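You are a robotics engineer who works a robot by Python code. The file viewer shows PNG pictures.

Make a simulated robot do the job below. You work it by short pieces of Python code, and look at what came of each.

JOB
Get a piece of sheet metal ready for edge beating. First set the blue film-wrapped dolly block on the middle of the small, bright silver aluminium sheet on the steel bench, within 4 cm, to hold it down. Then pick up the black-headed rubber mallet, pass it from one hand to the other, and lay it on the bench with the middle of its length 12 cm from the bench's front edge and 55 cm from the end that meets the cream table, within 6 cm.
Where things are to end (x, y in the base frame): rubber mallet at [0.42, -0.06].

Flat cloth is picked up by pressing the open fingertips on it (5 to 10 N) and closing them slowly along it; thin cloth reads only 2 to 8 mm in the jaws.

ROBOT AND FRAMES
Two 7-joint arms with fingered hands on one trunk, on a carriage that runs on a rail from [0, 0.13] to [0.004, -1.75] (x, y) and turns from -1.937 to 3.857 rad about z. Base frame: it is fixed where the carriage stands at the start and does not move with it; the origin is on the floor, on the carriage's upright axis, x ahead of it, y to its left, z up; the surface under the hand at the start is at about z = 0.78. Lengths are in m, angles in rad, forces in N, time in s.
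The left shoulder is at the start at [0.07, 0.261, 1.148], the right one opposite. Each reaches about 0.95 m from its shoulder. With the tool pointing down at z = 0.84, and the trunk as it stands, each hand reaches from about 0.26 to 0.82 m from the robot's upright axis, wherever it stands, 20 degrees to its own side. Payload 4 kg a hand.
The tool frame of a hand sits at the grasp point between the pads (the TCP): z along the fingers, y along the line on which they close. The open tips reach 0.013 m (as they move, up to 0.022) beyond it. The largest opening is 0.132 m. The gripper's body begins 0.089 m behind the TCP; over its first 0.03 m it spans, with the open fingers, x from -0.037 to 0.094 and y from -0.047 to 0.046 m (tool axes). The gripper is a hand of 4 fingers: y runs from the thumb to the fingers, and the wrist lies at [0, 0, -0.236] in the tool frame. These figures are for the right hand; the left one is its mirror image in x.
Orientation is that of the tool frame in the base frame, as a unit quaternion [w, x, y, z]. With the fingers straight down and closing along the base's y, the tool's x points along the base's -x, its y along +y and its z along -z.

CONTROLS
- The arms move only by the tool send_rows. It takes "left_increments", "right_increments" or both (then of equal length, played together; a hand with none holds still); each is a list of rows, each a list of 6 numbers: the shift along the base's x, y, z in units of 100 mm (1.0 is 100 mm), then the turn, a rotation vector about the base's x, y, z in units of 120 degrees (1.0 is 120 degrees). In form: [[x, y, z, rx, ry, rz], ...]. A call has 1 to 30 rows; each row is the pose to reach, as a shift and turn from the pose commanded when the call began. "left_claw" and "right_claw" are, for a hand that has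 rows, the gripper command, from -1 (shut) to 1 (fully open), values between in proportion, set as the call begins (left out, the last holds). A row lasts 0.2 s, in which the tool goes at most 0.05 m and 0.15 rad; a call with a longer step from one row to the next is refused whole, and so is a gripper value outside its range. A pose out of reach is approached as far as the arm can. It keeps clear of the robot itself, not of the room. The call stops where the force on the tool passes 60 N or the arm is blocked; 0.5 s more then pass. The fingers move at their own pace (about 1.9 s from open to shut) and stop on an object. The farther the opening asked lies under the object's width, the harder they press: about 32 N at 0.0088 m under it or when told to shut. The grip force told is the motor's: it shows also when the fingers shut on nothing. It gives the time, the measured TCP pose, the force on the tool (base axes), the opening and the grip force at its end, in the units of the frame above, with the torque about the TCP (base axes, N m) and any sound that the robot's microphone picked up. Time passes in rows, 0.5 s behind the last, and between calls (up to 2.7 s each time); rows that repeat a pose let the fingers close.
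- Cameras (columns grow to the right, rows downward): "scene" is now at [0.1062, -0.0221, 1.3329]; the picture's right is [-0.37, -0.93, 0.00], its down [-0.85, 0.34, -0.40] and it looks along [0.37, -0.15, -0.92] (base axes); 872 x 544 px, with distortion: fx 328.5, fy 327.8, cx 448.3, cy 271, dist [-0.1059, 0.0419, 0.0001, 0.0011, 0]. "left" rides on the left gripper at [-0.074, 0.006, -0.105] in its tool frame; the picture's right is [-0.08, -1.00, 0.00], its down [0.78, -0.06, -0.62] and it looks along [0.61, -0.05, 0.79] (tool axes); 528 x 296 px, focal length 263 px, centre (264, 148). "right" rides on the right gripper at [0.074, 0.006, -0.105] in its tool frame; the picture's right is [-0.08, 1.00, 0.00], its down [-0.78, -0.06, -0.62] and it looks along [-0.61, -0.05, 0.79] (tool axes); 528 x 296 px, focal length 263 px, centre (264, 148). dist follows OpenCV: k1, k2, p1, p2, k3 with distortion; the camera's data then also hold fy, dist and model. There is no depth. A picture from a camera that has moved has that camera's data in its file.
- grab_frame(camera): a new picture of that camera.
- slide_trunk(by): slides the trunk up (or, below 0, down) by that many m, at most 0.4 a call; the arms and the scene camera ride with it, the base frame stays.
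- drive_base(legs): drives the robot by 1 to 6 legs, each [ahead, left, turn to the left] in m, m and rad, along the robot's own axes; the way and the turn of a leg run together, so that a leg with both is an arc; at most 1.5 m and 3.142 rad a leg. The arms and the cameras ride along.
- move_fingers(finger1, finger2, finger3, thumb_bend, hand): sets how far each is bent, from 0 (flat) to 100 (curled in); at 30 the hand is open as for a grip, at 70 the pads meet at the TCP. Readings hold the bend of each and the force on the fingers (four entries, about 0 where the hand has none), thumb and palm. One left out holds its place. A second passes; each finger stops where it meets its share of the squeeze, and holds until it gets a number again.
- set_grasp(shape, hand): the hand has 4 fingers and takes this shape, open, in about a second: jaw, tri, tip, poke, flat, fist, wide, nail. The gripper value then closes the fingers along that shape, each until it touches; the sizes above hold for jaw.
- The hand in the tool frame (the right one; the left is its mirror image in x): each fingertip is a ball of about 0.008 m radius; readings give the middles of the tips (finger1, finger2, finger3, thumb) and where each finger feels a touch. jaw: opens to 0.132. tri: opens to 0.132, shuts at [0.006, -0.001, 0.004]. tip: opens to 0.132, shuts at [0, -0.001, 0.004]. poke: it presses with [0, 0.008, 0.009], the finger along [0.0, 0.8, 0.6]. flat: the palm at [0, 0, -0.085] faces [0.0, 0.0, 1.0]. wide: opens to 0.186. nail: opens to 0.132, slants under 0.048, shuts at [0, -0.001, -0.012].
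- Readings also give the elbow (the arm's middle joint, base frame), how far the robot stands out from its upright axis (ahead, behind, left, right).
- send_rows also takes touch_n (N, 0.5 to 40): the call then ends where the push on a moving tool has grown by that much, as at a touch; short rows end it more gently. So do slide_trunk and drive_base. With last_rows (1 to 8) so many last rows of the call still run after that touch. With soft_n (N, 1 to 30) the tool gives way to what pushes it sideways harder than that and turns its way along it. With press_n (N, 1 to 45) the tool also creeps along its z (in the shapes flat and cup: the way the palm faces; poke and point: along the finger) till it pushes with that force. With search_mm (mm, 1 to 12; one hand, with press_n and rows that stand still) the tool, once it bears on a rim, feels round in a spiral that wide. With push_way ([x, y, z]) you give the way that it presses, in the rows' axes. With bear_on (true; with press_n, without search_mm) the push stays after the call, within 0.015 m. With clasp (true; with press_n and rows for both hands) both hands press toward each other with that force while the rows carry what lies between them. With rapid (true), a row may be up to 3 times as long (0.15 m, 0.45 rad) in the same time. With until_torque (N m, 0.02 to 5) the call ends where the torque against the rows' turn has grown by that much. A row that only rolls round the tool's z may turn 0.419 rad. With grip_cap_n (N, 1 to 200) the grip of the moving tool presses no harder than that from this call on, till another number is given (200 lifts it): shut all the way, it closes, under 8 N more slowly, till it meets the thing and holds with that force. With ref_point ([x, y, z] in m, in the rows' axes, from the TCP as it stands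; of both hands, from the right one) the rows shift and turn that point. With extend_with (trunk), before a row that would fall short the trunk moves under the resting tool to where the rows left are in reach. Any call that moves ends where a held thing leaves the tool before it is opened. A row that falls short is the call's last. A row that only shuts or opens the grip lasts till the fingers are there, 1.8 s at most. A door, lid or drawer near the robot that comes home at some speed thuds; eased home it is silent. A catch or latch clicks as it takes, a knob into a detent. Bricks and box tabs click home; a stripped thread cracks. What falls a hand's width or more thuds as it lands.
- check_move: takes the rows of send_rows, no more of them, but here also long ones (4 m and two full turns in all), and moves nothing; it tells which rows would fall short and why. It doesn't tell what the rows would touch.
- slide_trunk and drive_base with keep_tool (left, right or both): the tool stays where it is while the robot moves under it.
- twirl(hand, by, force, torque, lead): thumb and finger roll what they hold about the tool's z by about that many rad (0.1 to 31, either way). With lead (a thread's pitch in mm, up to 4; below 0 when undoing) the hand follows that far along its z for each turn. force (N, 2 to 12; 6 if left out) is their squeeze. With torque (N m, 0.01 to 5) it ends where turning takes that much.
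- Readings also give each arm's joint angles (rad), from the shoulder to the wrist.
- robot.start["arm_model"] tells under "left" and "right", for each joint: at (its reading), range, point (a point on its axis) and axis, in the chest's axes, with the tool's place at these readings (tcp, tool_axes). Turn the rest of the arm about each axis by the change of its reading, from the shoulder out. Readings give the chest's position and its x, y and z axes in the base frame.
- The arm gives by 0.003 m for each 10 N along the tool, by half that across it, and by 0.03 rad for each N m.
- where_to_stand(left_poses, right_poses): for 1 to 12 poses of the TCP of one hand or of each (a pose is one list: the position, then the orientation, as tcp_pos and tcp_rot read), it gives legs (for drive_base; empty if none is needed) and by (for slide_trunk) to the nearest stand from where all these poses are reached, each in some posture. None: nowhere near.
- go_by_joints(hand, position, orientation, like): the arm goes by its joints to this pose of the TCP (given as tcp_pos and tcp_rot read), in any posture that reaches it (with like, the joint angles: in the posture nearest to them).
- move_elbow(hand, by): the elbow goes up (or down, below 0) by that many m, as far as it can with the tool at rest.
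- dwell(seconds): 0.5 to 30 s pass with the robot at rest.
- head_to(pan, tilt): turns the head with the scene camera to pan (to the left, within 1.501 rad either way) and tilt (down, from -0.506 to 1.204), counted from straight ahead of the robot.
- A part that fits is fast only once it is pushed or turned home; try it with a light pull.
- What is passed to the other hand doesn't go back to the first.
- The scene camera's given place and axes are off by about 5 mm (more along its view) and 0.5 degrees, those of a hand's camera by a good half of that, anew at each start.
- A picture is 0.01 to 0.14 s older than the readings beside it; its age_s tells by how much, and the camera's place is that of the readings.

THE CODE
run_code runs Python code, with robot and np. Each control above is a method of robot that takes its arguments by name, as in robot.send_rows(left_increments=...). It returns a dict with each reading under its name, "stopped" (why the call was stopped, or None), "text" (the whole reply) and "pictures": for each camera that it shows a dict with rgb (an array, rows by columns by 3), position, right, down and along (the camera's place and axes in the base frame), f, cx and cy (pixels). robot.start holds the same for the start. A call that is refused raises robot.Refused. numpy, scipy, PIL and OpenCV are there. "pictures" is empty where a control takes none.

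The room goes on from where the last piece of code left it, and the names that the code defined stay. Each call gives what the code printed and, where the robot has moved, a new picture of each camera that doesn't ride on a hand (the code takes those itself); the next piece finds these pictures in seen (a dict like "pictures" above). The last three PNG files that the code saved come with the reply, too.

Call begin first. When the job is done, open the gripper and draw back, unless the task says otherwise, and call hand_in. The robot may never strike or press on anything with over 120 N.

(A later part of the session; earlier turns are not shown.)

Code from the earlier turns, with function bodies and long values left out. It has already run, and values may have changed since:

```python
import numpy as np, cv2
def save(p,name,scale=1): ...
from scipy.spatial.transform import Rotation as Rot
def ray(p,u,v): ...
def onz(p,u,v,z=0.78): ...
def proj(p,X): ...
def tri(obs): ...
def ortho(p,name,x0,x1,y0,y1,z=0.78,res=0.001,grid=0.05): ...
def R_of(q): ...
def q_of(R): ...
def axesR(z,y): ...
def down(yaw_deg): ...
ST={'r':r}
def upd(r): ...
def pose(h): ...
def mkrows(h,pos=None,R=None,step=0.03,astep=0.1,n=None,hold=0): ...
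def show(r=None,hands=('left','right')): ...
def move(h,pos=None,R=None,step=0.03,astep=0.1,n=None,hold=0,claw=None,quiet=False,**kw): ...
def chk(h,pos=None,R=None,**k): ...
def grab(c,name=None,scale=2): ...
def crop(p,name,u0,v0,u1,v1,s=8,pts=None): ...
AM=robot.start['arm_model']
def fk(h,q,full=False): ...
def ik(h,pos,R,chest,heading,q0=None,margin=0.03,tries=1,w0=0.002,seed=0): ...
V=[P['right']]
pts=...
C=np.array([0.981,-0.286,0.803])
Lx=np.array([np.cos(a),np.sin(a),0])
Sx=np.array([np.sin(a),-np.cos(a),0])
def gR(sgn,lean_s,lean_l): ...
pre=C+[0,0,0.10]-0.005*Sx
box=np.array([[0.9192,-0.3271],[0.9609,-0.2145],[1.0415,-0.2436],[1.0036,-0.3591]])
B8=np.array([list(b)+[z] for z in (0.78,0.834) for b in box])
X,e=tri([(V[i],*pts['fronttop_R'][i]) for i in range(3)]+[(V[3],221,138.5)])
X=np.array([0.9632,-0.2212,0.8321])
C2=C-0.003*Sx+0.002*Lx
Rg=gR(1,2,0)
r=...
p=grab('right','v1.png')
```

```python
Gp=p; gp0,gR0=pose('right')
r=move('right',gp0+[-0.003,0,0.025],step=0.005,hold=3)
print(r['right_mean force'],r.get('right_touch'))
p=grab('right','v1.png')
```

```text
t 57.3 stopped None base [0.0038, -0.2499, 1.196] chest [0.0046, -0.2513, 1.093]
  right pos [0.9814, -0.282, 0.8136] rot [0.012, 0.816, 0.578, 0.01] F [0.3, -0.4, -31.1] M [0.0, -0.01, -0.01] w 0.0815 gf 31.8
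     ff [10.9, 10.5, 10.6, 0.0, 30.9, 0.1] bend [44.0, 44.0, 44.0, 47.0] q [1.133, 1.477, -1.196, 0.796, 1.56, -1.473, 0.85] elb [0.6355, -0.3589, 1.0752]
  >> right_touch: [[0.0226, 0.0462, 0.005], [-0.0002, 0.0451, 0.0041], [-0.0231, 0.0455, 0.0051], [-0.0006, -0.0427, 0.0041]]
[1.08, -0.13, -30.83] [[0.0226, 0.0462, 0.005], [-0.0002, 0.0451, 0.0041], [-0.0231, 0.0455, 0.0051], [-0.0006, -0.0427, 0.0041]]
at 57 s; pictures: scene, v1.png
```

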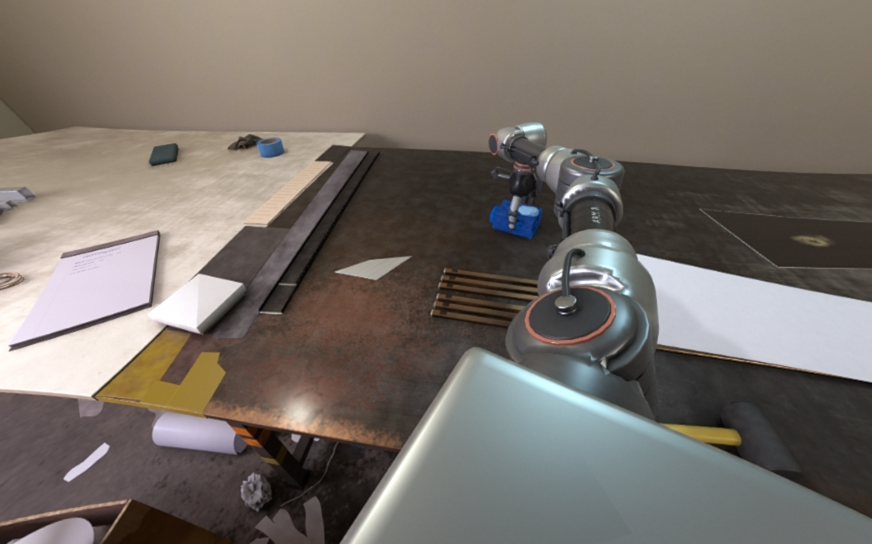

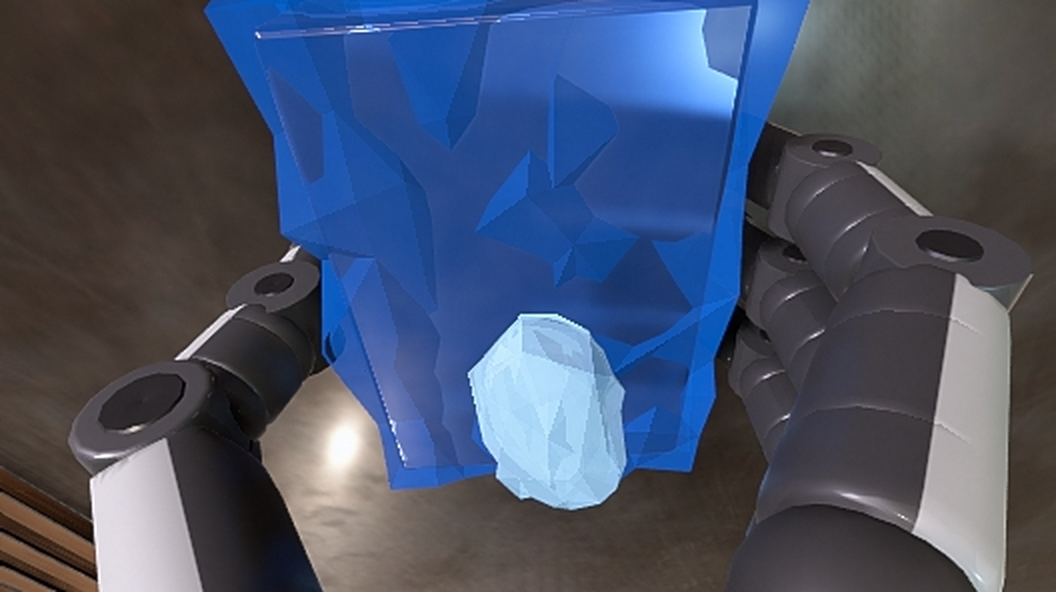

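```python
for nm,pp,uvs in [('before',Gp,[(385/2,529/2),(703/2,508/2),(228/2,50/2),(398/2,505/2)]),('after',p,[(391/2,489/2),(691/2,470/2),(258/2,35/2),(405/2,466/2)])]:
    W=[onz(pp,*uv,0.832) for uv in uvs]
    print(nm,np.round(W,4).tolist(),np.linalg.norm(W[0]-W[1]),np.linalg.norm(W[2]-W[3]))
r=upd(robot.dwell(seconds=1.0));show(r,('right',));print(r['right_mean force'])
p2=grab('right','v1.png')
```

```text
before [[0.9182, -0.3233, 0.832], [0.9985, -0.3538, 0.832], [0.967, -0.2136, 0.832], [0.9277, -0.315, 0.832]] 0.08588501575633178 0.10872679461800809
after [[0.9194, -0.3235, 0.832], [1.0007, -0.3534, 0.832], [0.9673, -0.2135, 0.832], [0.929, -0.3157, 0.832]] 0.08658173898215737 0.10918381915376019
t 58.3 stopped None base [0.0038, -0.2499, 1.196] chest [0.0046, -0.2513, 1.093]
  right pos [0.9813, -0.282, 0.8137] rot [0.012, 0.816, 0.578, 0.01] F [2.0, -0.1, -30.2] M [-0.04, -0.02, -0.03] w 0.0815 gf 32.0
     ff [11.0, 10.5, 10.5, 0.1, 30.7, 0.0] bend [44.0, 44.0, 44.0, 47.0] q [1.133, 1.477, -1.196, 0.796, 1.56, -1.473, 0.85] elb [0.6355, -0.3589, 1.0752]
  >> right_touch: [[0.0234, 0.0466, 0.0055], [0.0, 0.0454, 0.0053], [-0.023, 0.0452, 0.0055], [0.0, -0.0428, 0.0043]]
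[1.47, -0.07, -30.11]
at 58 s; pictures: scene, v1.png
```

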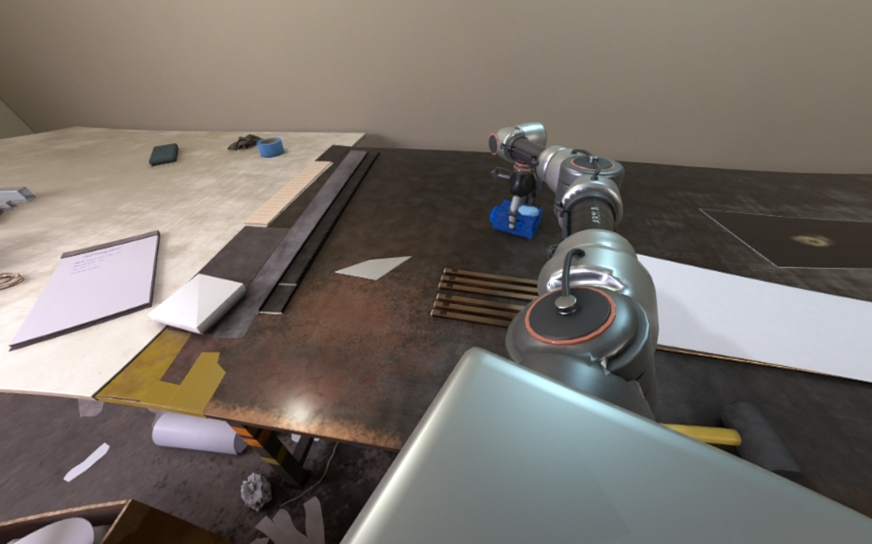

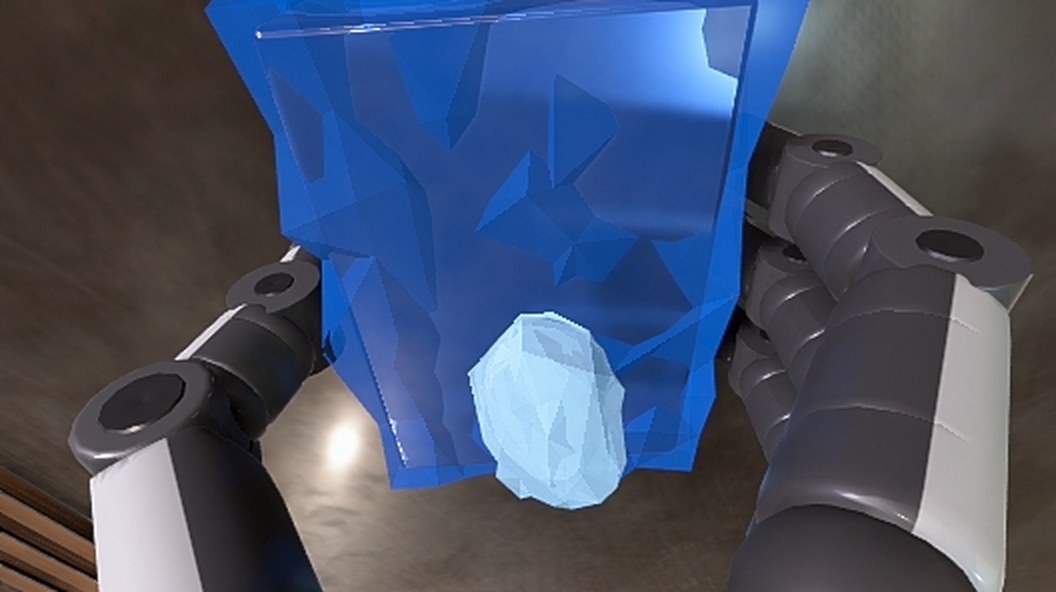

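```python
def rel(h,d=(0,0,0),w=(0,0,0),n=1,hold=0,claw=None,quiet=False,**kw):
    d=np.array(d,float);w=np.array(w,float)
    rows=[list(map(float,np.r_[d*(i+1)/n/0.1,w*(i+1)/n/np.radians(120)])) for i in range(n)];rows+=[rows[-1]]*hold
    a={h+'_increments':rows}
    if claw is not None: a[h+'_claw']=claw
    r=upd(robot.send_rows(**a,**kw))
    if not quiet: brief(h)
    return r
def brief(h):
    r=ST['r'];print(h,'t',r['time_s'],'stop',r['stopped'],'pos',r[h+'_tcp_pos'],'F',r.get(h+'_mean force',r[h+'_ft_force']),'M',r[h+'_moment'],'w',r[h+'_gripper_width'],'ff',r[h+'_finger forces'],'touch',r.get(h+'_touch'))
    for l in r['text'].split('\n'):
        if any(k in l.lower() for k in ['sound','heard','short','thud','micro']): print('  >>',l)
rel('right',[0,0,-0.002],n=1,hold=2)
rel('right',-0.008*Sx,n=4,hold=0)
rel('right',[0,0,-0.005],n=2,hold=0)
rel('right',-0.008*Sx,n=4,hold=0)
rel('right',[0,0,-0.005],n=2,hold=0)
rel('right',-0.012*Sx,n=4,hold=0)
rel('right',0.016*Sx,n=5,hold=0)
```

```text
right t 59.0 stop None pos [0.981, -0.2821, 0.8135] F [1.83, 0.73, -26.56] M [-0.02, -0.04, -0.02] w 0.0815 ff [11.0, 10.6, 10.7, 0.0, 30.6, 0.0] touch [[0.0232, 0.0453, 0.0052], [0.0002, 0.0444, 0.005], [-0.0231, 0.0448, 0.0049], [0.0002, -0.0424, 0.0034]]
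right t 60.2 stop None pos [0.9729, -0.2808, 0.8128] F [2.2, -1.0, -25.5] M [0.02, -0.01, -0.05] w 0.0816 ff [11.1, 10.6, 10.7, 0.1, 29.7, 0.1] touch [[0.0222, 0.0466, 0.0052], [0.0001, 0.0457, 0.0051], [-0.024, 0.0457, 0.0044], [-0.0001, -0.0429, 0.0037]]
right t 60.7 stop None pos [0.9728, -0.2808, 0.8125] F [4.0, -0.6, -15.2] M [0.04, 0.06, 0.01] w 0.0816 ff [11.3, 11.1, 11.1, 0.0, 28.8, 0.0] touch [[0.0232, 0.0462, 0.0047], [-0.0003, 0.0461, 0.0052], [-0.0226, 0.0445, 0.0057], [0.0, -0.0438, 0.0048]]
right t 62.0 stop None pos [0.9649, -0.2786, 0.8141] F [5.2, -1.9, -14.4] M [0.01, 0.04, -0.03] w 0.0815 ff [11.2, 11.4, 11.2, 0.0, 28.0, 0.0] touch [[0.023, 0.0469, 0.0053], [-0.0007, 0.0467, 0.0057], [-0.0226, 0.0454, 0.0053], [0.0005, -0.0435, 0.0035]]
right t 62.6 stop None pos [0.9647, -0.2785, 0.8137] F [4.5, -1.6, -5.4] M [0.01, 0.09, 0.01] w 0.0814 ff [11.0, 11.1, 10.9, 0.1, 29.0, 0.1] touch [[0.0226, 0.0458, 0.0056], [-0.0001, 0.0465, 0.0051], [-0.0228, 0.0457, 0.0047], [0.0003, -0.0424, 0.0044]]
right t 63.8 stop None pos [0.9562, -0.2754, 0.8131] F [9.2, -3.9, -6.2] M [0.0, 0.15, -0.01] w 0.0815 ff [12.0, 12.2, 12.0, 0.0, 26.4, 0.0] touch [[0.0232, 0.0465, 0.0048], [0.0002, 0.0472, 0.0051], [-0.0233, 0.0471, 0.0045], [0.0004, -0.0424, 0.0032]]
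right t 65.2 stop None pos [0.9648, -0.278, 0.8138] F [-6.7, 0.5, -9.2] M [-0.03, -0.03, 0.04] w 0.0804 ff [9.1, 9.2, 9.1, 0.1, 34.3, 0.0] touch [[0.0235, 0.0444, 0.0049], [0.0004, 0.0449, 0.0048], [-0.0231, 0.0442, 0.0052], [0.0003, -0.0437, 0.0029]]
at 65 s; pictures: scene
```

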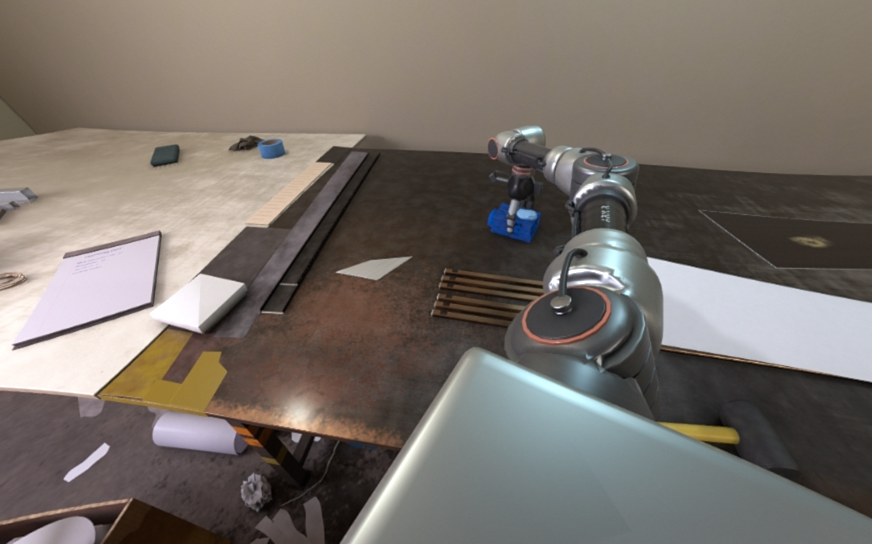

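```python
rel('right',-0.004*Sx+[0,0,-0.003],n=2,hold=2)
r=upd(robot.move_fingers(finger1=100,finger2=100,finger3=100,thumb_bend=100,hand='right'));brief('right');print(r['right_bend'],r['right_finger_force'],r['right_fingertips'])
r=upd(robot.dwell(seconds=1));brief('right');print(r['right_bend'],r['right_finger_force'])
p=grab('right','v1.png')
```

```text
right t 66.0 stop None pos [0.9635, -0.2779, 0.8132] F [5.1, 0.48, 0.0] M [-0.02, 0.06, -0.02] w 0.0805 ff [10.9, 11.1, 10.9, 0.0, 29.3, 0.0] touch [[0.0233, 0.046, 0.0045], [-0.0002, 0.0444, 0.0047], [-0.0228, 0.045, 0.0048], [0.0003, -0.0429, 0.0024]]
right t 66.9 stop None pos [0.9636, -0.2762, 0.8142] F [4.73, 0.45, 1.34] M [0.07, 0.27, -0.07] w 0.0889 ff [8.2, 8.3, 8.0, 0.0, 20.1, 0.0] touch [[0.023, 0.0436, 0.0056], [-0.0003, 0.0435, 0.0053], [-0.0232, 0.0441, 0.005], [0.0002, -0.045, 0.0053]]
[45.0, 45.0, 45.0, 47.0] 22.5 [[0.0229, 0.0506, 0.0054], [0.0002, 0.0488, 0.0059], [-0.023, 0.0496, 0.0057], [-0.0003, -0.051, 0.0044]]
right t 67.9 stop None pos [0.962, -0.277, 0.8147] F [3.19, 0.11, 1.57] M [0.11, 0.24, -0.01] w 0.0889 ff [7.9, 8.0, 7.9, 0.0, 21.2, 0.0] touch [[0.0234, 0.045, 0.0058], [-0.0002, 0.0431, 0.0059], [-0.023, 0.043, 0.0059], [-0.0002, -0.0449, 0.0053]]
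[45.0, 45.0, 45.0, 47.0] 22.5
at 68 s; pictures: scene, v1.png
```

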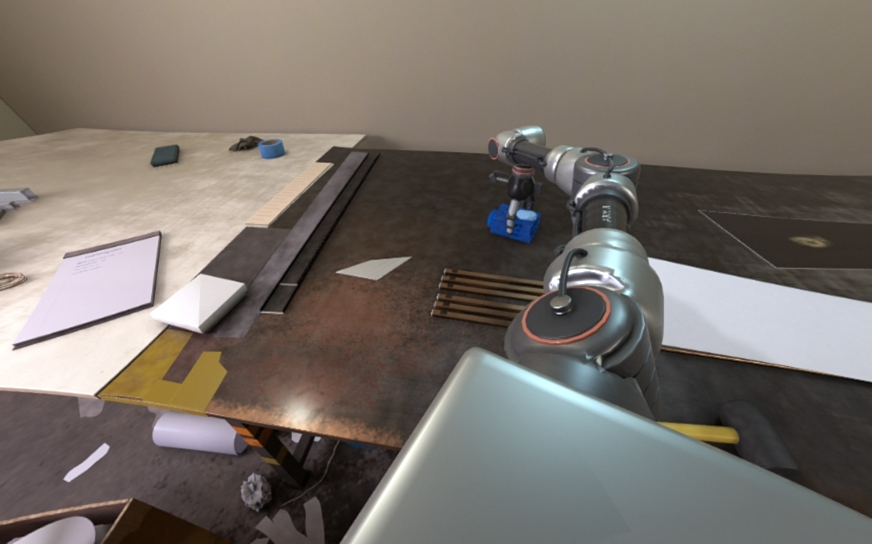

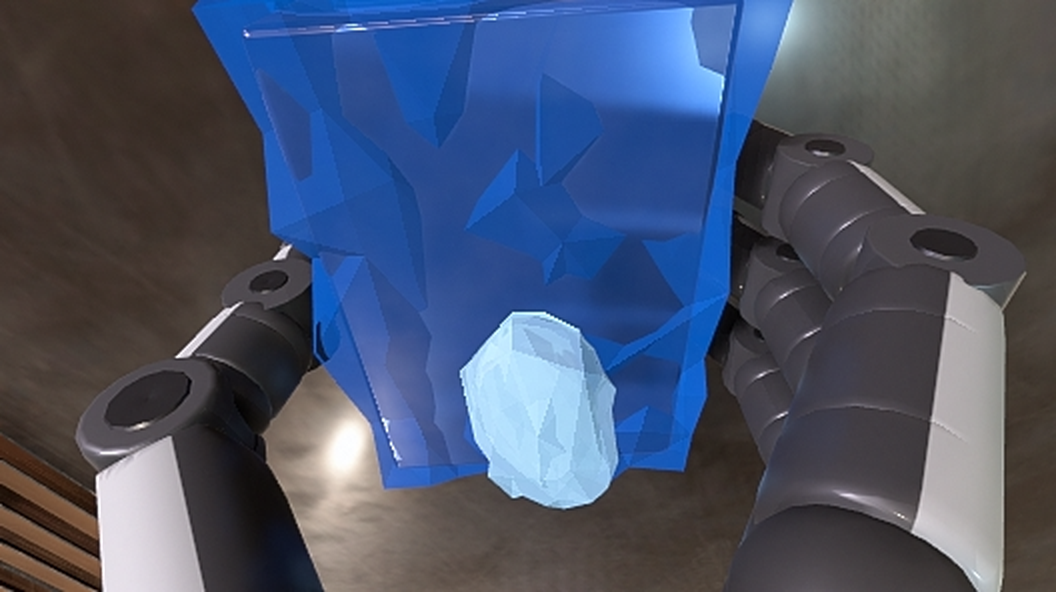

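```python
sheet=np.array([(0.69,0.187),(0.749,0.115),(0.781,0.008),(0.675,0.072)])
def rect(c,psi,l=0.0625,w=0.045):
    L=np.array([np.cos(psi),np.sin(psi)]);S=np.array([L[1],-L[0]])
    return np.array([c+L*l+S*w,c+L*l-S*w,c-L*l-S*w,c-L*l+S*w])
def sep(A,B):
    best=-1
    for Pq in (A,B):
        for i in range(len(Pq)):
            e=Pq[(i+1)%len(Pq)]-Pq[i];n=np.array([e[1],-e[0]])/np.linalg.norm(e)
            best=max(best,(A@n).min()-(B@n).max(),(B@n).min()-(A@n).max())
    return best
bars=np.array([(0.745,-0.085),(0.58,-0.082),(0.55,-0.55),(0.715,-0.55)])
strip=np.array([(0.535,0.25),(1.0,0.288),(1.0,0.4),(0.535,0.4)])
# max reach of shoulder-wrist
for h in ('left','right'):
    ds=[]
    for q4 in np.arange(0.05,1.2,0.1):
        q=list(AM[h]['at']);q[3]=q4;T,Rt,pp=fk(h,q,True);ds.append(round(np.linalg.norm(pp[5]-pp[1]),3))
    print(h,ds)
res=[]
hs=np.arange(-0.8,0.81,0.05);ys=np.arange(-0.5,0.121,0.02)
HH,YY=np.meshgrid(hs,ys)
SL=np.stack([0.07*np.cos(HH)-0.261*np.sin(HH),YY+0.07*np.sin(HH)+0.261*np.cos(HH)],-1)
SR=np.stack([0.07*np.cos(HH)+0.261*np.sin(HH),YY+0.07*np.sin(HH)-0.261*np.cos(HH)],-1)
for psid in range(20,170,10):
    psi=np.radians(psid);L=np.array([np.cos(psi),np.sin(psi)])
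    best=None
    for cy in np.arange(-0.10,0.22,0.01):
        for cx in np.arange(0.76,0.92,0.005):
            c=np.array([cx,cy]);Rr=rect(c,psi)
            if sep(Rr,sheet)>0.01 and sep(Rr,bars)>0.03 and sep(Rr,strip)>0.03 and cx>0.78-0.4*max(cy-0.1,0): break
        else: continue
        for fl in range(-10,50,5):
            fr=min(45,50-fl) if fl>=5 else 45
            if fl+fr<45: continue
            wl=c+L*(0.032+0.241*np.sin(np.radians(fl)));wr=c-L*(0.032+0.241*np.sin(np.radians(fr)))
            D=np.maximum(np.linalg.norm(SL-wl,axis=-1),np.linalg.norm(SR-wr,axis=-1));i=np.unravel_index(D.argmin(),D.shape)
            if best is None or D[i]<best[0]: best=(round(D[i],3),psid,c.round(3),fl,fr,round(HH[i],2),round(YY[i],2))
    print(best)
```

```text
left [np.float64(0.706), np.float64(0.704), np.float64(0.7), np.float64(0.694), np.float64(0.687), np.float64(0.678), np.float64(0.667), np.float64(0.655), np.float64(0.641), np.float64(0.625), np.float64(0.608), np.float64(0.59)]
right [np.float64(0.709), np.float64(0.714), np.float64(0.717), np.float64(0.718), np.float64(0.717), np.float64(0.715), np.float64(0.711), np.float64(0.705), np.float64(0.697), np.float64(0.688), np.float64(0.677), np.float64(0.664)]
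(np.float64(0.696), 20, array([0.805, 0.18 ]), 0, 45, np.float64(-0.35), np.float64(0.12))
(np.float64(0.695), 30, array([0.805, 0.17 ]), 0, 45, np.float64(-0.35), np.float64(0.12))
(np.float64(0.702), 40, array([0.81, 0.16]), 0, 45, np.float64(-0.35), np.float64(0.12))
(np.float64(0.717), 50, array([0.82, 0.16]), 0, 45, np.float64(-0.3), np.float64(0.12))
(np.float64(0.733), 60, array([0.825, 0.16 ]), 0, 45, np.float64(-0.2), np.float64(0.08))
(np.float64(0.743), 70, array([0.825, 0.16 ]), 0, 45, np.float64(-0.15), np.float64(0.08))
(np.float64(0.746), 80, array([0.815, 0.17 ]), 5, 45, np.float64(-0.1), np.float64(0.12))
(np.float64(0.751), 90, array([0.81, 0.16]), 15, 35, np.float64(0.0), np.float64(0.12))
(np.float64(0.74), 100, array([0.8 , 0.17]), 40, 10, np.float64(0.15), np.float64(0.12))
(np.float64(0.723), 110, array([0.795, 0.15 ]), 45, 5, np.float64(0.25), np.float64(0.1))
(np.float64(0.708), 120, array([0.79, 0.16]), 45, 5, np.float64(0.3), np.float64(0.12))
(np.float64(0.694), 130, array([0.785, 0.16 ]), 45, 5, np.float64(0.4), np.float64(0.1))
(np.float64(0.702), 140, array([0.8 , 0.16]), 45, 5, np.float64(0.45), np.float64(0.12))
(np.float64(0.707), 150, array([0.81, 0.16]), 45, 5, np.float64(0.5), np.float64(0.1))
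(np.float64(0.707), 160, array([0.81, 0.17]), 45, 5, np.float64(0.55), np.float64(0.1))
at 68 s; pictures: none, as the robot has not moved
```

```python
W=[onz(p,*uv,0.832) for uv in [(385/2,488/2),(685/2,470/2),(245/2,33/2),(399/2,466/2)]];print(np.round(W,4))
rel('right',n=6,claw=1)
def bR(psi_deg,lean,sgn):
    # closing across the block; lean>0: wrist toward -L. sgn=+1: tool x along +L
    a=np.radians(psi_deg);L=np.array([np.cos(a),np.sin(a),0]);S=np.array([L[1],-L[0],0]);t=np.radians(lean)
    return axesR(L*np.sin(t)+np.array([0,0,-np.cos(t)]),sgn*S)
def Lv(psi_deg): a=np.radians(psi_deg);return np.array([np.cos(a),np.sin(a),0])
cS=np.array([0.81,0.165,0.807]);cT=np.array([0.723,0.095,0.807])
for c in (cS,cS+[0,0,0.05],cT+[0,0,0.05],cT):
    RR=bR(30,45,-1);RL=bR(30,5,-1)
    pr=c-0.035*Lv(30)-0.005*RR.as_matrix()[:,2];pl=c+0.032*Lv(30)-0.005*RL.as_matrix()[:,2]
    print('R',ik('right',pr,RR,[0,0.12,1.06],-0.35,q0=[1.4,0.3,-1.4,1.0,1.1,-1.2,-0.9]))
    print('L',ik('left',pl,RL,[0,0.12,1.06],-0.35,q0=[1.6,0.5,-1.3,0.8,-1.6,1.6,-0.9]))
pr=cS-0.035*Lv(30);pl=cS+0.032*Lv(30)
print(robot.where_to_stand(left_poses=[list(pl)+q_of(RL),list(pl+[0,0,0.05])+q_of(RL)],right_poses=[list(pr)+q_of(RR),list(pr+[0,0,0.05])+q_of(RR)])['text'])
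```

```text
[[ 0.8991 -0.3174  0.832 ]
 [ 0.9803 -0.3475  0.832 ]
 [ 0.9465 -0.2074  0.832 ]
 [ 0.9085 -0.3101  0.832 ]]
right t 70.5 stop None pos [0.9617, -0.2783, 0.8123] F [0.3, 0.07, 0.53] M [0.04, 0.01, -0.01] w 0.1315 ff [0.1, 0.0, 0.0, 0.0, 0.1, 0.1] touch None
R (np.float64(0.0), array([ 1.33, -0.34, -1.51,  0.84,  1.01, -0.78, -1.13]), array([ 0.341, -0.119,  0.982]))
L (np.float64(0.0), array([ 1.53,  0.41, -1.43,  0.47, -1.77,  1.54, -0.64]), array([0.529, 0.332, 1.049]))
R (np.float64(0.0), array([ 1.41, -0.32, -1.47,  0.89,  1.04, -0.86, -1.13]), array([ 0.346, -0.126,  1.007]))
L (np.float64(0.0), array([ 1.6 ,  0.4 , -1.43,  0.46, -1.76,  1.61, -0.65]), array([0.529, 0.33 , 1.075]))
R (np.float64(0.0), array([ 1.32,  0.05, -1.45,  1.54,  0.84, -1.03, -0.87]), array([ 0.322, -0.262,  0.973]))
L (np.float64(0.0), array([ 1.57,  0.49, -1.42,  0.95, -1.74,  1.67, -0.25]), array([0.529, 0.361, 1.065]))
R (np.float64(0.0), array([ 1.25,  0.05, -1.48,  1.5 ,  0.77, -0.97, -0.87]), array([ 0.314, -0.258,  0.943]))
L (np.float64(0.0), array([ 1.5 ,  0.49, -1.43,  0.95, -1.77,  1.6 , -0.24]), array([0.528, 0.362, 1.04 ]))
legs: None
by: None
at 71 s; pictures: scene
```

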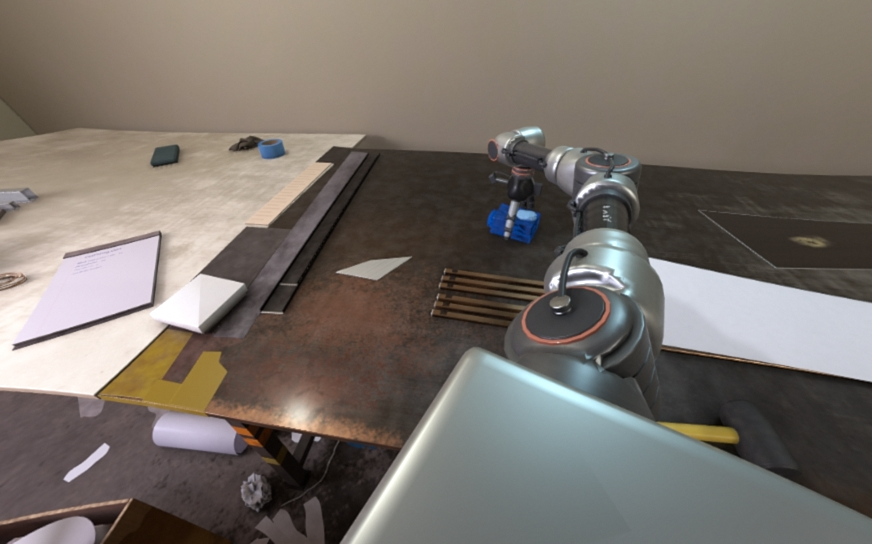

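```python
cb=np.array([0.9612,-0.275,0.803])
R1=bR(70,18,1)
pg=cb-0.005*R1.as_matrix()[:,2]
r=move('right',pg,R1,step=0.005,astep=0.05,touch_n=6)
if r['stopped'] is None:
    rel('right',n=9,claw=-1)
    rel('right',[0,0,0.009],n=3,hold=2)
p=grab('right','v1.png')
def path_rows(h,wps,p0=None,R0=None):
    # wps: list of (pos,R,n) ; rows relative to (p0,R0)
    if p0 is None: p0,R0=pose(h)
    rows=[];pa,Ra=p0,R0
    for pb,Rb,n in wps:
        pb=np.array(pb,float);w=(Rb*Ra.inv()).as_rotvec()
        for i in range(1,n+1):
            pp=pa+(pb-pa)*i/n;RR=Rot.from_rotvec(w*i/n)*Ra
            rows.append(list(map(float,np.r_[(pp-p0)/0.1,(RR*R0.inv()).as_rotvec()/np.radians(120)])))
        pa,Ra=pb,Rb
    return rows
p0,R0=pose('right')
Rz=lambda d:Rot.from_euler('z',d,degrees=True)
rows=path_rows('right',[([0.895,-0.05,p0[2]],R0,10),([0.885,0.12,p0[2]],Rz(-25)*R0,10),([0.81,0.165,p0[2]],Rz(-40)*R0,8)])
print(robot.check_move(right_increments=rows)['text'])
```

```text
t 72.4 stopped None base [0.0038, -0.2499, 1.196] chest [-0.001, -0.2518, 1.0931]
  right pos [0.9616, -0.275, 0.8084] rot [-0.088, 0.812, 0.563, 0.13] F [-0.4, 0.1, 0.0] M [-0.02, 0.0, 0.01] w 0.1315 gf 0.1
     ff [0.0, 0.0, 0.1, 0.0, 0.1, 0.0] bend [30.0, 30.0, 30.0, 30.0] q [1.026, 1.705, -1.316, 1.065, 1.984, -1.114, 0.833] elb [0.6118, -0.4293, 1.1091]
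right t 76.4 stop None pos [0.9618, -0.2748, 0.8081] F [0.22, 0.2, 0.07] M [-0.02, -0.11, -0.02] w 0.0798 ff [11.3, 11.2, 9.8, 0.0, 32.4, 0.0] touch [[0.0229, 0.0425, 0.0044], [0.0008, 0.0431, 0.0055], [-0.0231, 0.0438, 0.0044], [0.0005, -0.0452, 0.0028]]
right t 77.5 stop None pos [0.962, -0.2748, 0.8089] F [-2.39, -1.4, -15.69] M [-0.04, -0.25, -0.01] w 0.0799 ff [11.1, 11.1, 9.7, 0.0, 33.8, 0.0] touch [[0.0223, 0.0436, 0.005], [-0.0003, 0.0427, 0.0051], [-0.0224, 0.0438, 0.0049], [0.0003, -0.045, 0.0032]]
every row is in reach
right fingertips at the last pose, as now bent (base frame): [[0.854, 0.134, 0.819], [0.835, 0.123, 0.812], [0.816, 0.112, 0.805], [0.785, 0.209, 0.814]]
at 78 s; pictures: scene, v1.png
```

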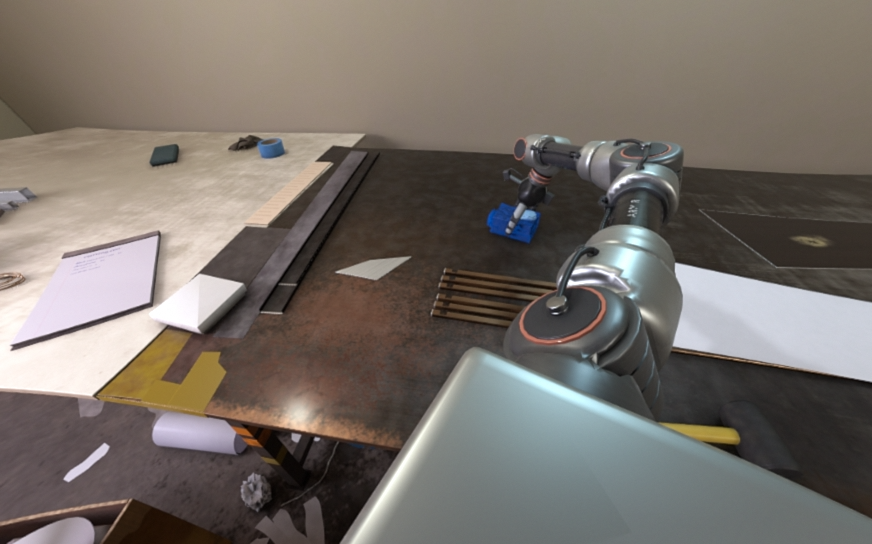

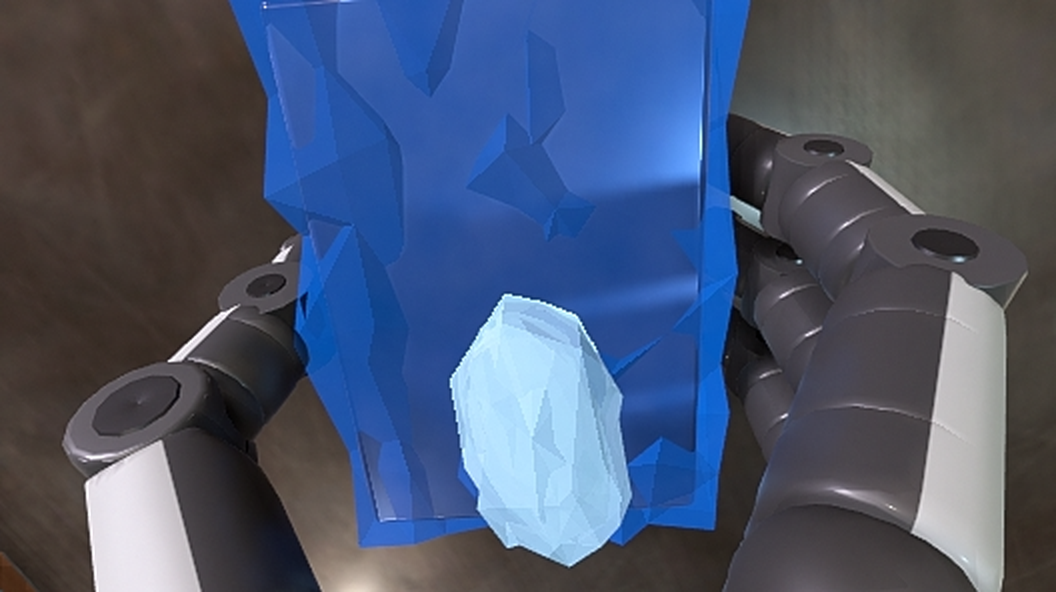

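```python
p0,R0=pose('right')
rel('right',[0.895-p0[0],-0.05-p0[1],0.003],n=22,hold=2)
p=grab('right','v1.png')
```

```text
right t 82.4 stop None pos [0.8966, -0.0523, 0.8117] F [1.45, -5.11, -17.32] M [-0.1, -0.12, -0.08] w 0.0805 ff [12.5, 11.8, 10.9, 0.0, 32.5, 0.0] touch [[0.0232, 0.0436, 0.0045], [0.0004, 0.0431, 0.0059], [-0.0227, 0.0442, 0.0049], [0.0002, -0.044, 0.0038]]
at 82 s; pictures: scene, v1.png
```

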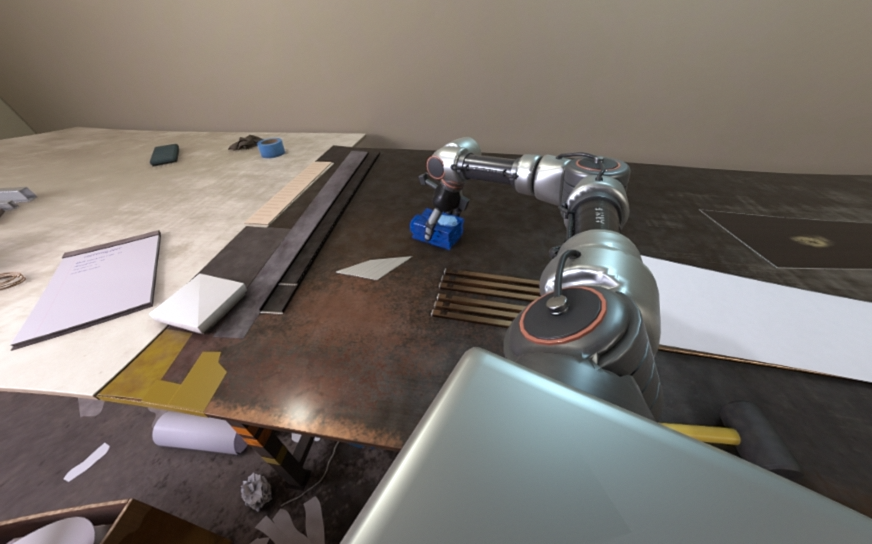

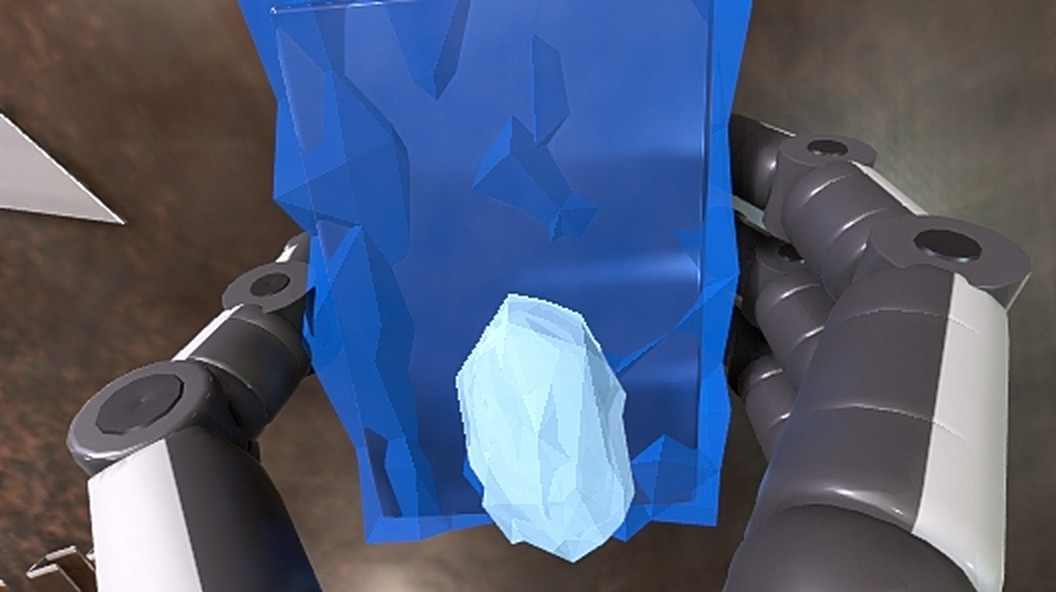

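```python
print('tip',onz(p,62.5,111.8,0.781))
p0,R0=pose('right')
rel('right',[0.88-p0[0],0.15-p0[1],0.0],w=[0,0,np.radians(-40)],n=22,hold=2)
p=grab('right','v1.png')
ortho(p,'o0.png',0.6,1.0,-0.15,0.35,res=0.0005,z=0.781)
```

```text
tip [0.78902488 0.00304472 0.781     ]
right t 87.3 stop None pos [0.8797, 0.1489, 0.8119] F [0.91, -6.94, -13.71] M [-0.13, -0.05, -0.04] w 0.081 ff [12.6, 12.5, 11.4, 0.1, 31.1, 0.1] touch [[0.0223, 0.0448, 0.0057], [0.0007, 0.0458, 0.0054], [-0.0233, 0.0446, 0.0049], [-0.0005, -0.044, 0.0045]]
at 87 s; pictures: scene, v1.png, o0.png
```

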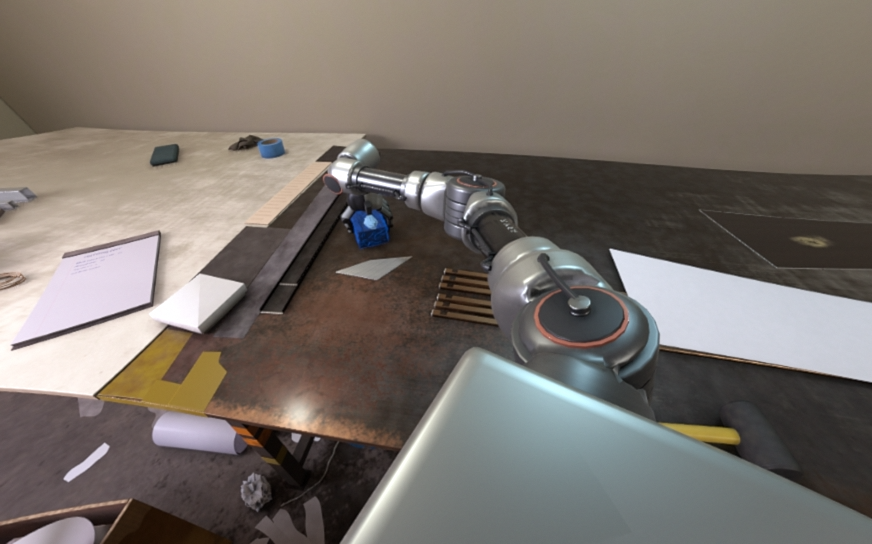

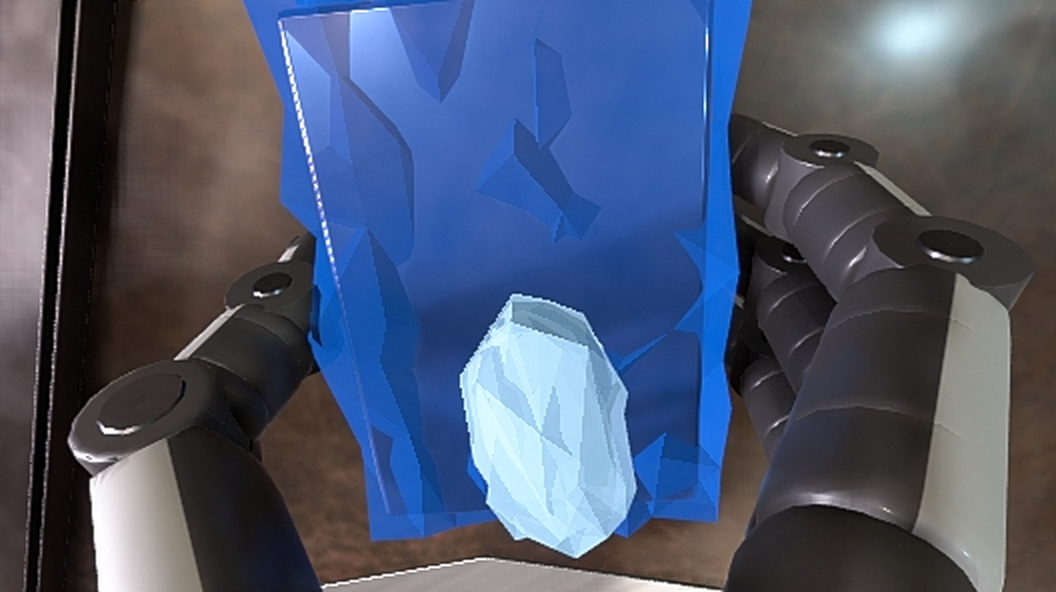

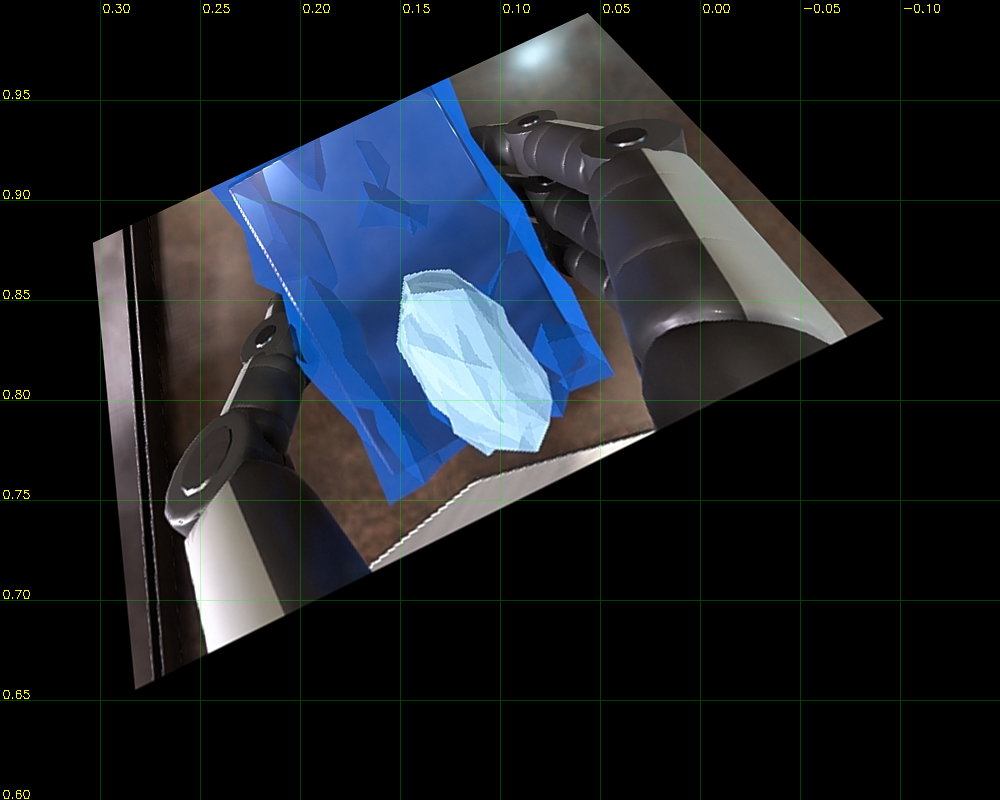

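```python
p0,R0=pose('right')
rel('right',[0.812-p0[0],0.163-p0[1]-0.001,0.0],n=10,hold=2)
p=grab('right','v1.png')
rel('right',[0.001,0,-0.007],n=3,hold=1)
rel('right',n=4,claw=0.75)
p0,R0=pose('right')
r=move('right',p0+[-0.02,-0.01,0.11],step=0.02,hold=1)
p=grab('right','v2.png');D1=p
```

```text
right t 89.8 stop None pos [0.8144, 0.1644, 0.8129] F [5.72, -1.56, -14.69] M [-0.11, -0.03, -0.01] w 0.081 ff [12.2, 12.2, 11.1, 0.0, 32.2, 0.0] touch [[0.0234, 0.0451, 0.0051], [-0.0001, 0.0449, 0.0069], [-0.0225, 0.045, 0.0051], [-0.0005, -0.0438, 0.0045]]
right t 90.7 stop None pos [0.8138, 0.1638, 0.812] F [2.3, -1.3, -3.2] M [-0.18, -0.08, 0.0] w 0.081 ff [11.7, 11.8, 10.8, 0.0, 32.9, 0.0] touch [[0.0229, 0.045, 0.005], [-0.0003, 0.0448, 0.0056], [-0.0231, 0.0453, 0.0055], [0.0004, -0.0433, 0.0034]]
right t 93.3 stop None pos [0.8138, 0.1638, 0.812] F [0.14, -0.1, -0.13] M [0.0, -0.04, 0.01] w 0.1159 ff [0.0, 0.0, 0.0, 0.0, 0.1, 0.0] touch None
t 95.1 stopped None base [0.0038, -0.2499, 1.196] chest [0.0007, -0.251, 1.0883]
  right pos [0.792, 0.1553, 0.9223] rot [-0.038, 0.955, 0.252, 0.151] F [0.6, -0.1, -0.9] M [0.0, 0.0, 0.0] w 0.1159 gf 0.0
     ff [0.0, 0.0, 0.1, 0.0, 0.0, 0.0] bend [35.0, 35.0, 35.0, 35.0] q [1.401, 1.054, -1.201, 1.45, 1.185, -1.621, 2.587] elb [0.6325, -0.2006, 1.0638]
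at 95 s; pictures: scene, v1.png, v2.png
```

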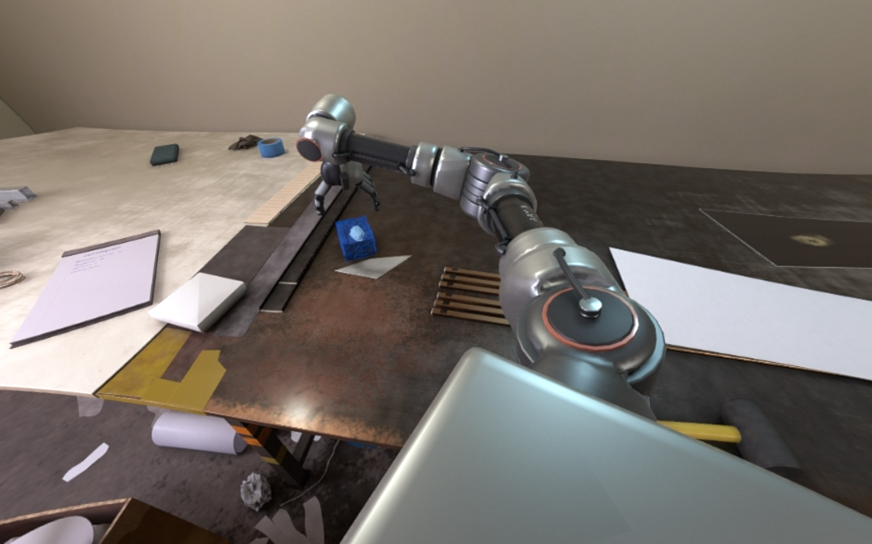

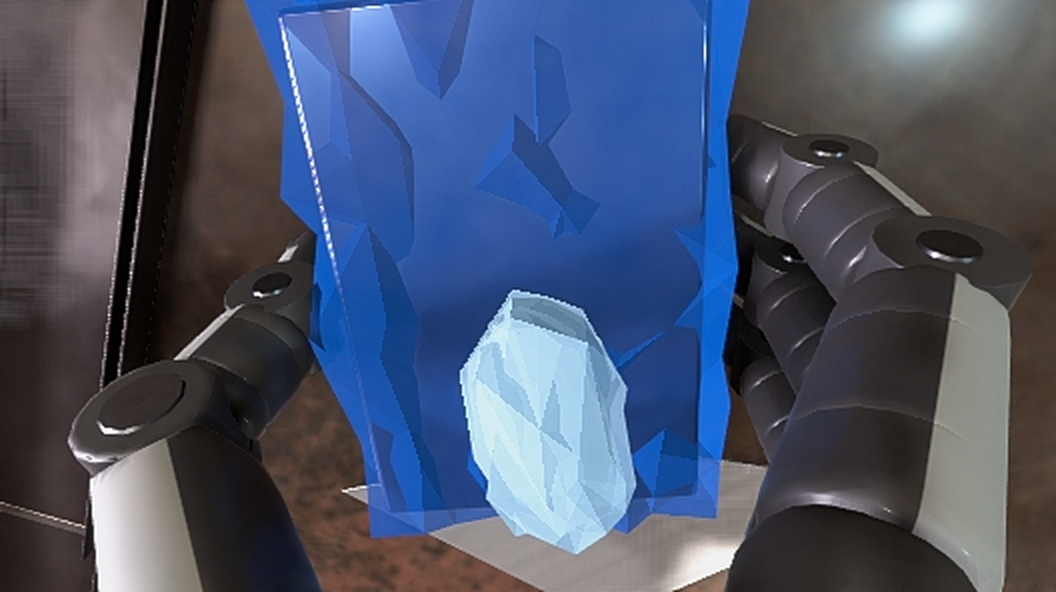

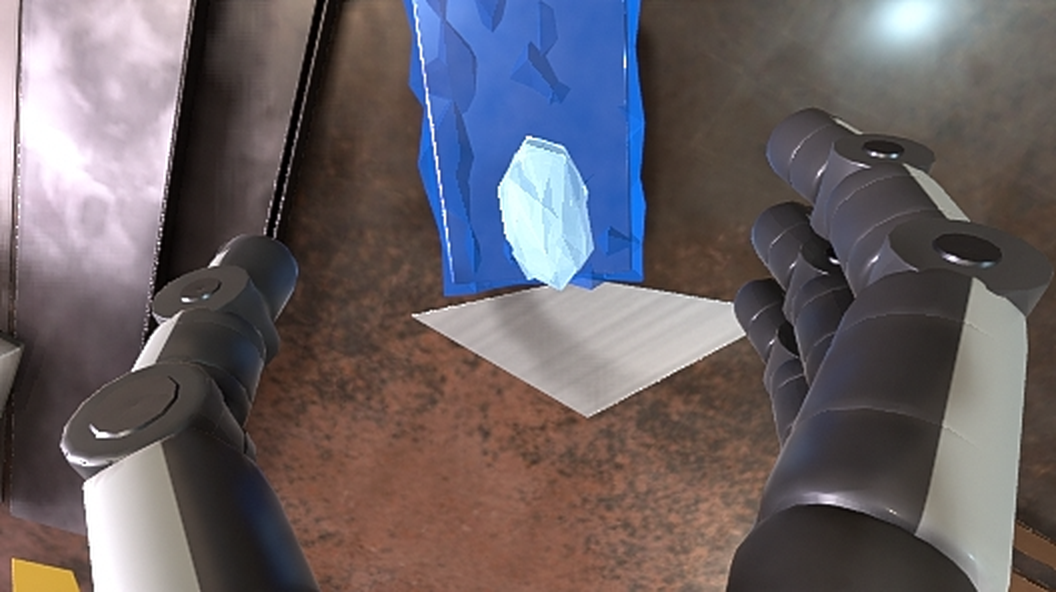

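```python
for uv in [(412/2,316/2),(590/2,416/2)]: print('sheet',onz(D1,*uv,0.781))
for uv in [(445/2,296/2),(643/2,282/2)]: print('block',onz(D1,*uv,0.832))
move('right',[0.62,0.15,1.0],down(20),astep=0.12,quiet=True)
move('right',[0.50,0.18,1.0],down(140),astep=0.13)
r=upd(robot.drive_base(legs=[[0,0,-1.196]]));show()
r=upd(robot.head_to(pan=1.3,tilt=0.9))
p=grab('left','v1.png');print(p['position'],p['along'])
```

```text
sheet [0.69900633 0.18602939 0.781     ]
sheet [0.68507759 0.06877897 0.781     ]
block [0.73878896 0.17336463 0.832     ]
block [0.78167103 0.09882739 0.832     ]
t 101.7 stopped None base [0.0038, -0.2499, 1.196] chest [-0.0004, -0.251, 1.0879]
  right pos [0.5005, 0.1813, 1.0] rot [0.001, -0.422, 0.907, -0.004] F [0.4, 0.1, 0.3] M [0.01, -0.02, -0.01] w 0.1159 gf 0.2
     ff [0.0, 0.0, 0.1, 0.1, 0.0, 0.1] bend [35.0, 35.0, 35.0, 35.0] q [1.759, 0.852, -1.407, 1.813, 1.768, -1.843, -0.25] elb [0.6058, -0.1325, 1.1434]
t 105.0 stopped None base [-0.0034, -0.25, -0.006] chest [-0.0001, -0.2519, 1.0879]
  left pos [0.6289, -0.0187, 1.0082] rot [0.0, 0.005, 1.0, 0.001] F [0.0, -1.1, 0.2] M [0.04, 0.0, 0.0] w 0.1318 gf 0.0
     ff [0.0, 0.0, 0.1, 0.0, 0.0, 0.0] bend [30.0, 30.0, 30.0, 30.0] q [1.672, 0.595, -1.281, 1.206, -1.616, 1.927, -0.955] elb [0.3999, 0.188, 1.1293]
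  right pos [0.5826, -0.5637, 1.0002] rot [0.0, 0.167, 0.986, -0.001] F [0.6, 0.2, 0.6] M [0.0, 0.04, 0.01] w 0.1159 gf 0.1
     ff [0.0, 0.1, 0.0, 0.0, 0.0, 0.0] bend [35.0, 35.0, 35.0, 35.0] q [1.758, 0.853, -1.405, 1.817, 1.768, -1.84, -0.246] elb [0.328, -0.7735, 1.1464]
[ 0.7019 -0.0117  1.1136] [-0.6145 -0.043  -0.7877]
at 108 s; pictures: scene, v1.png
```

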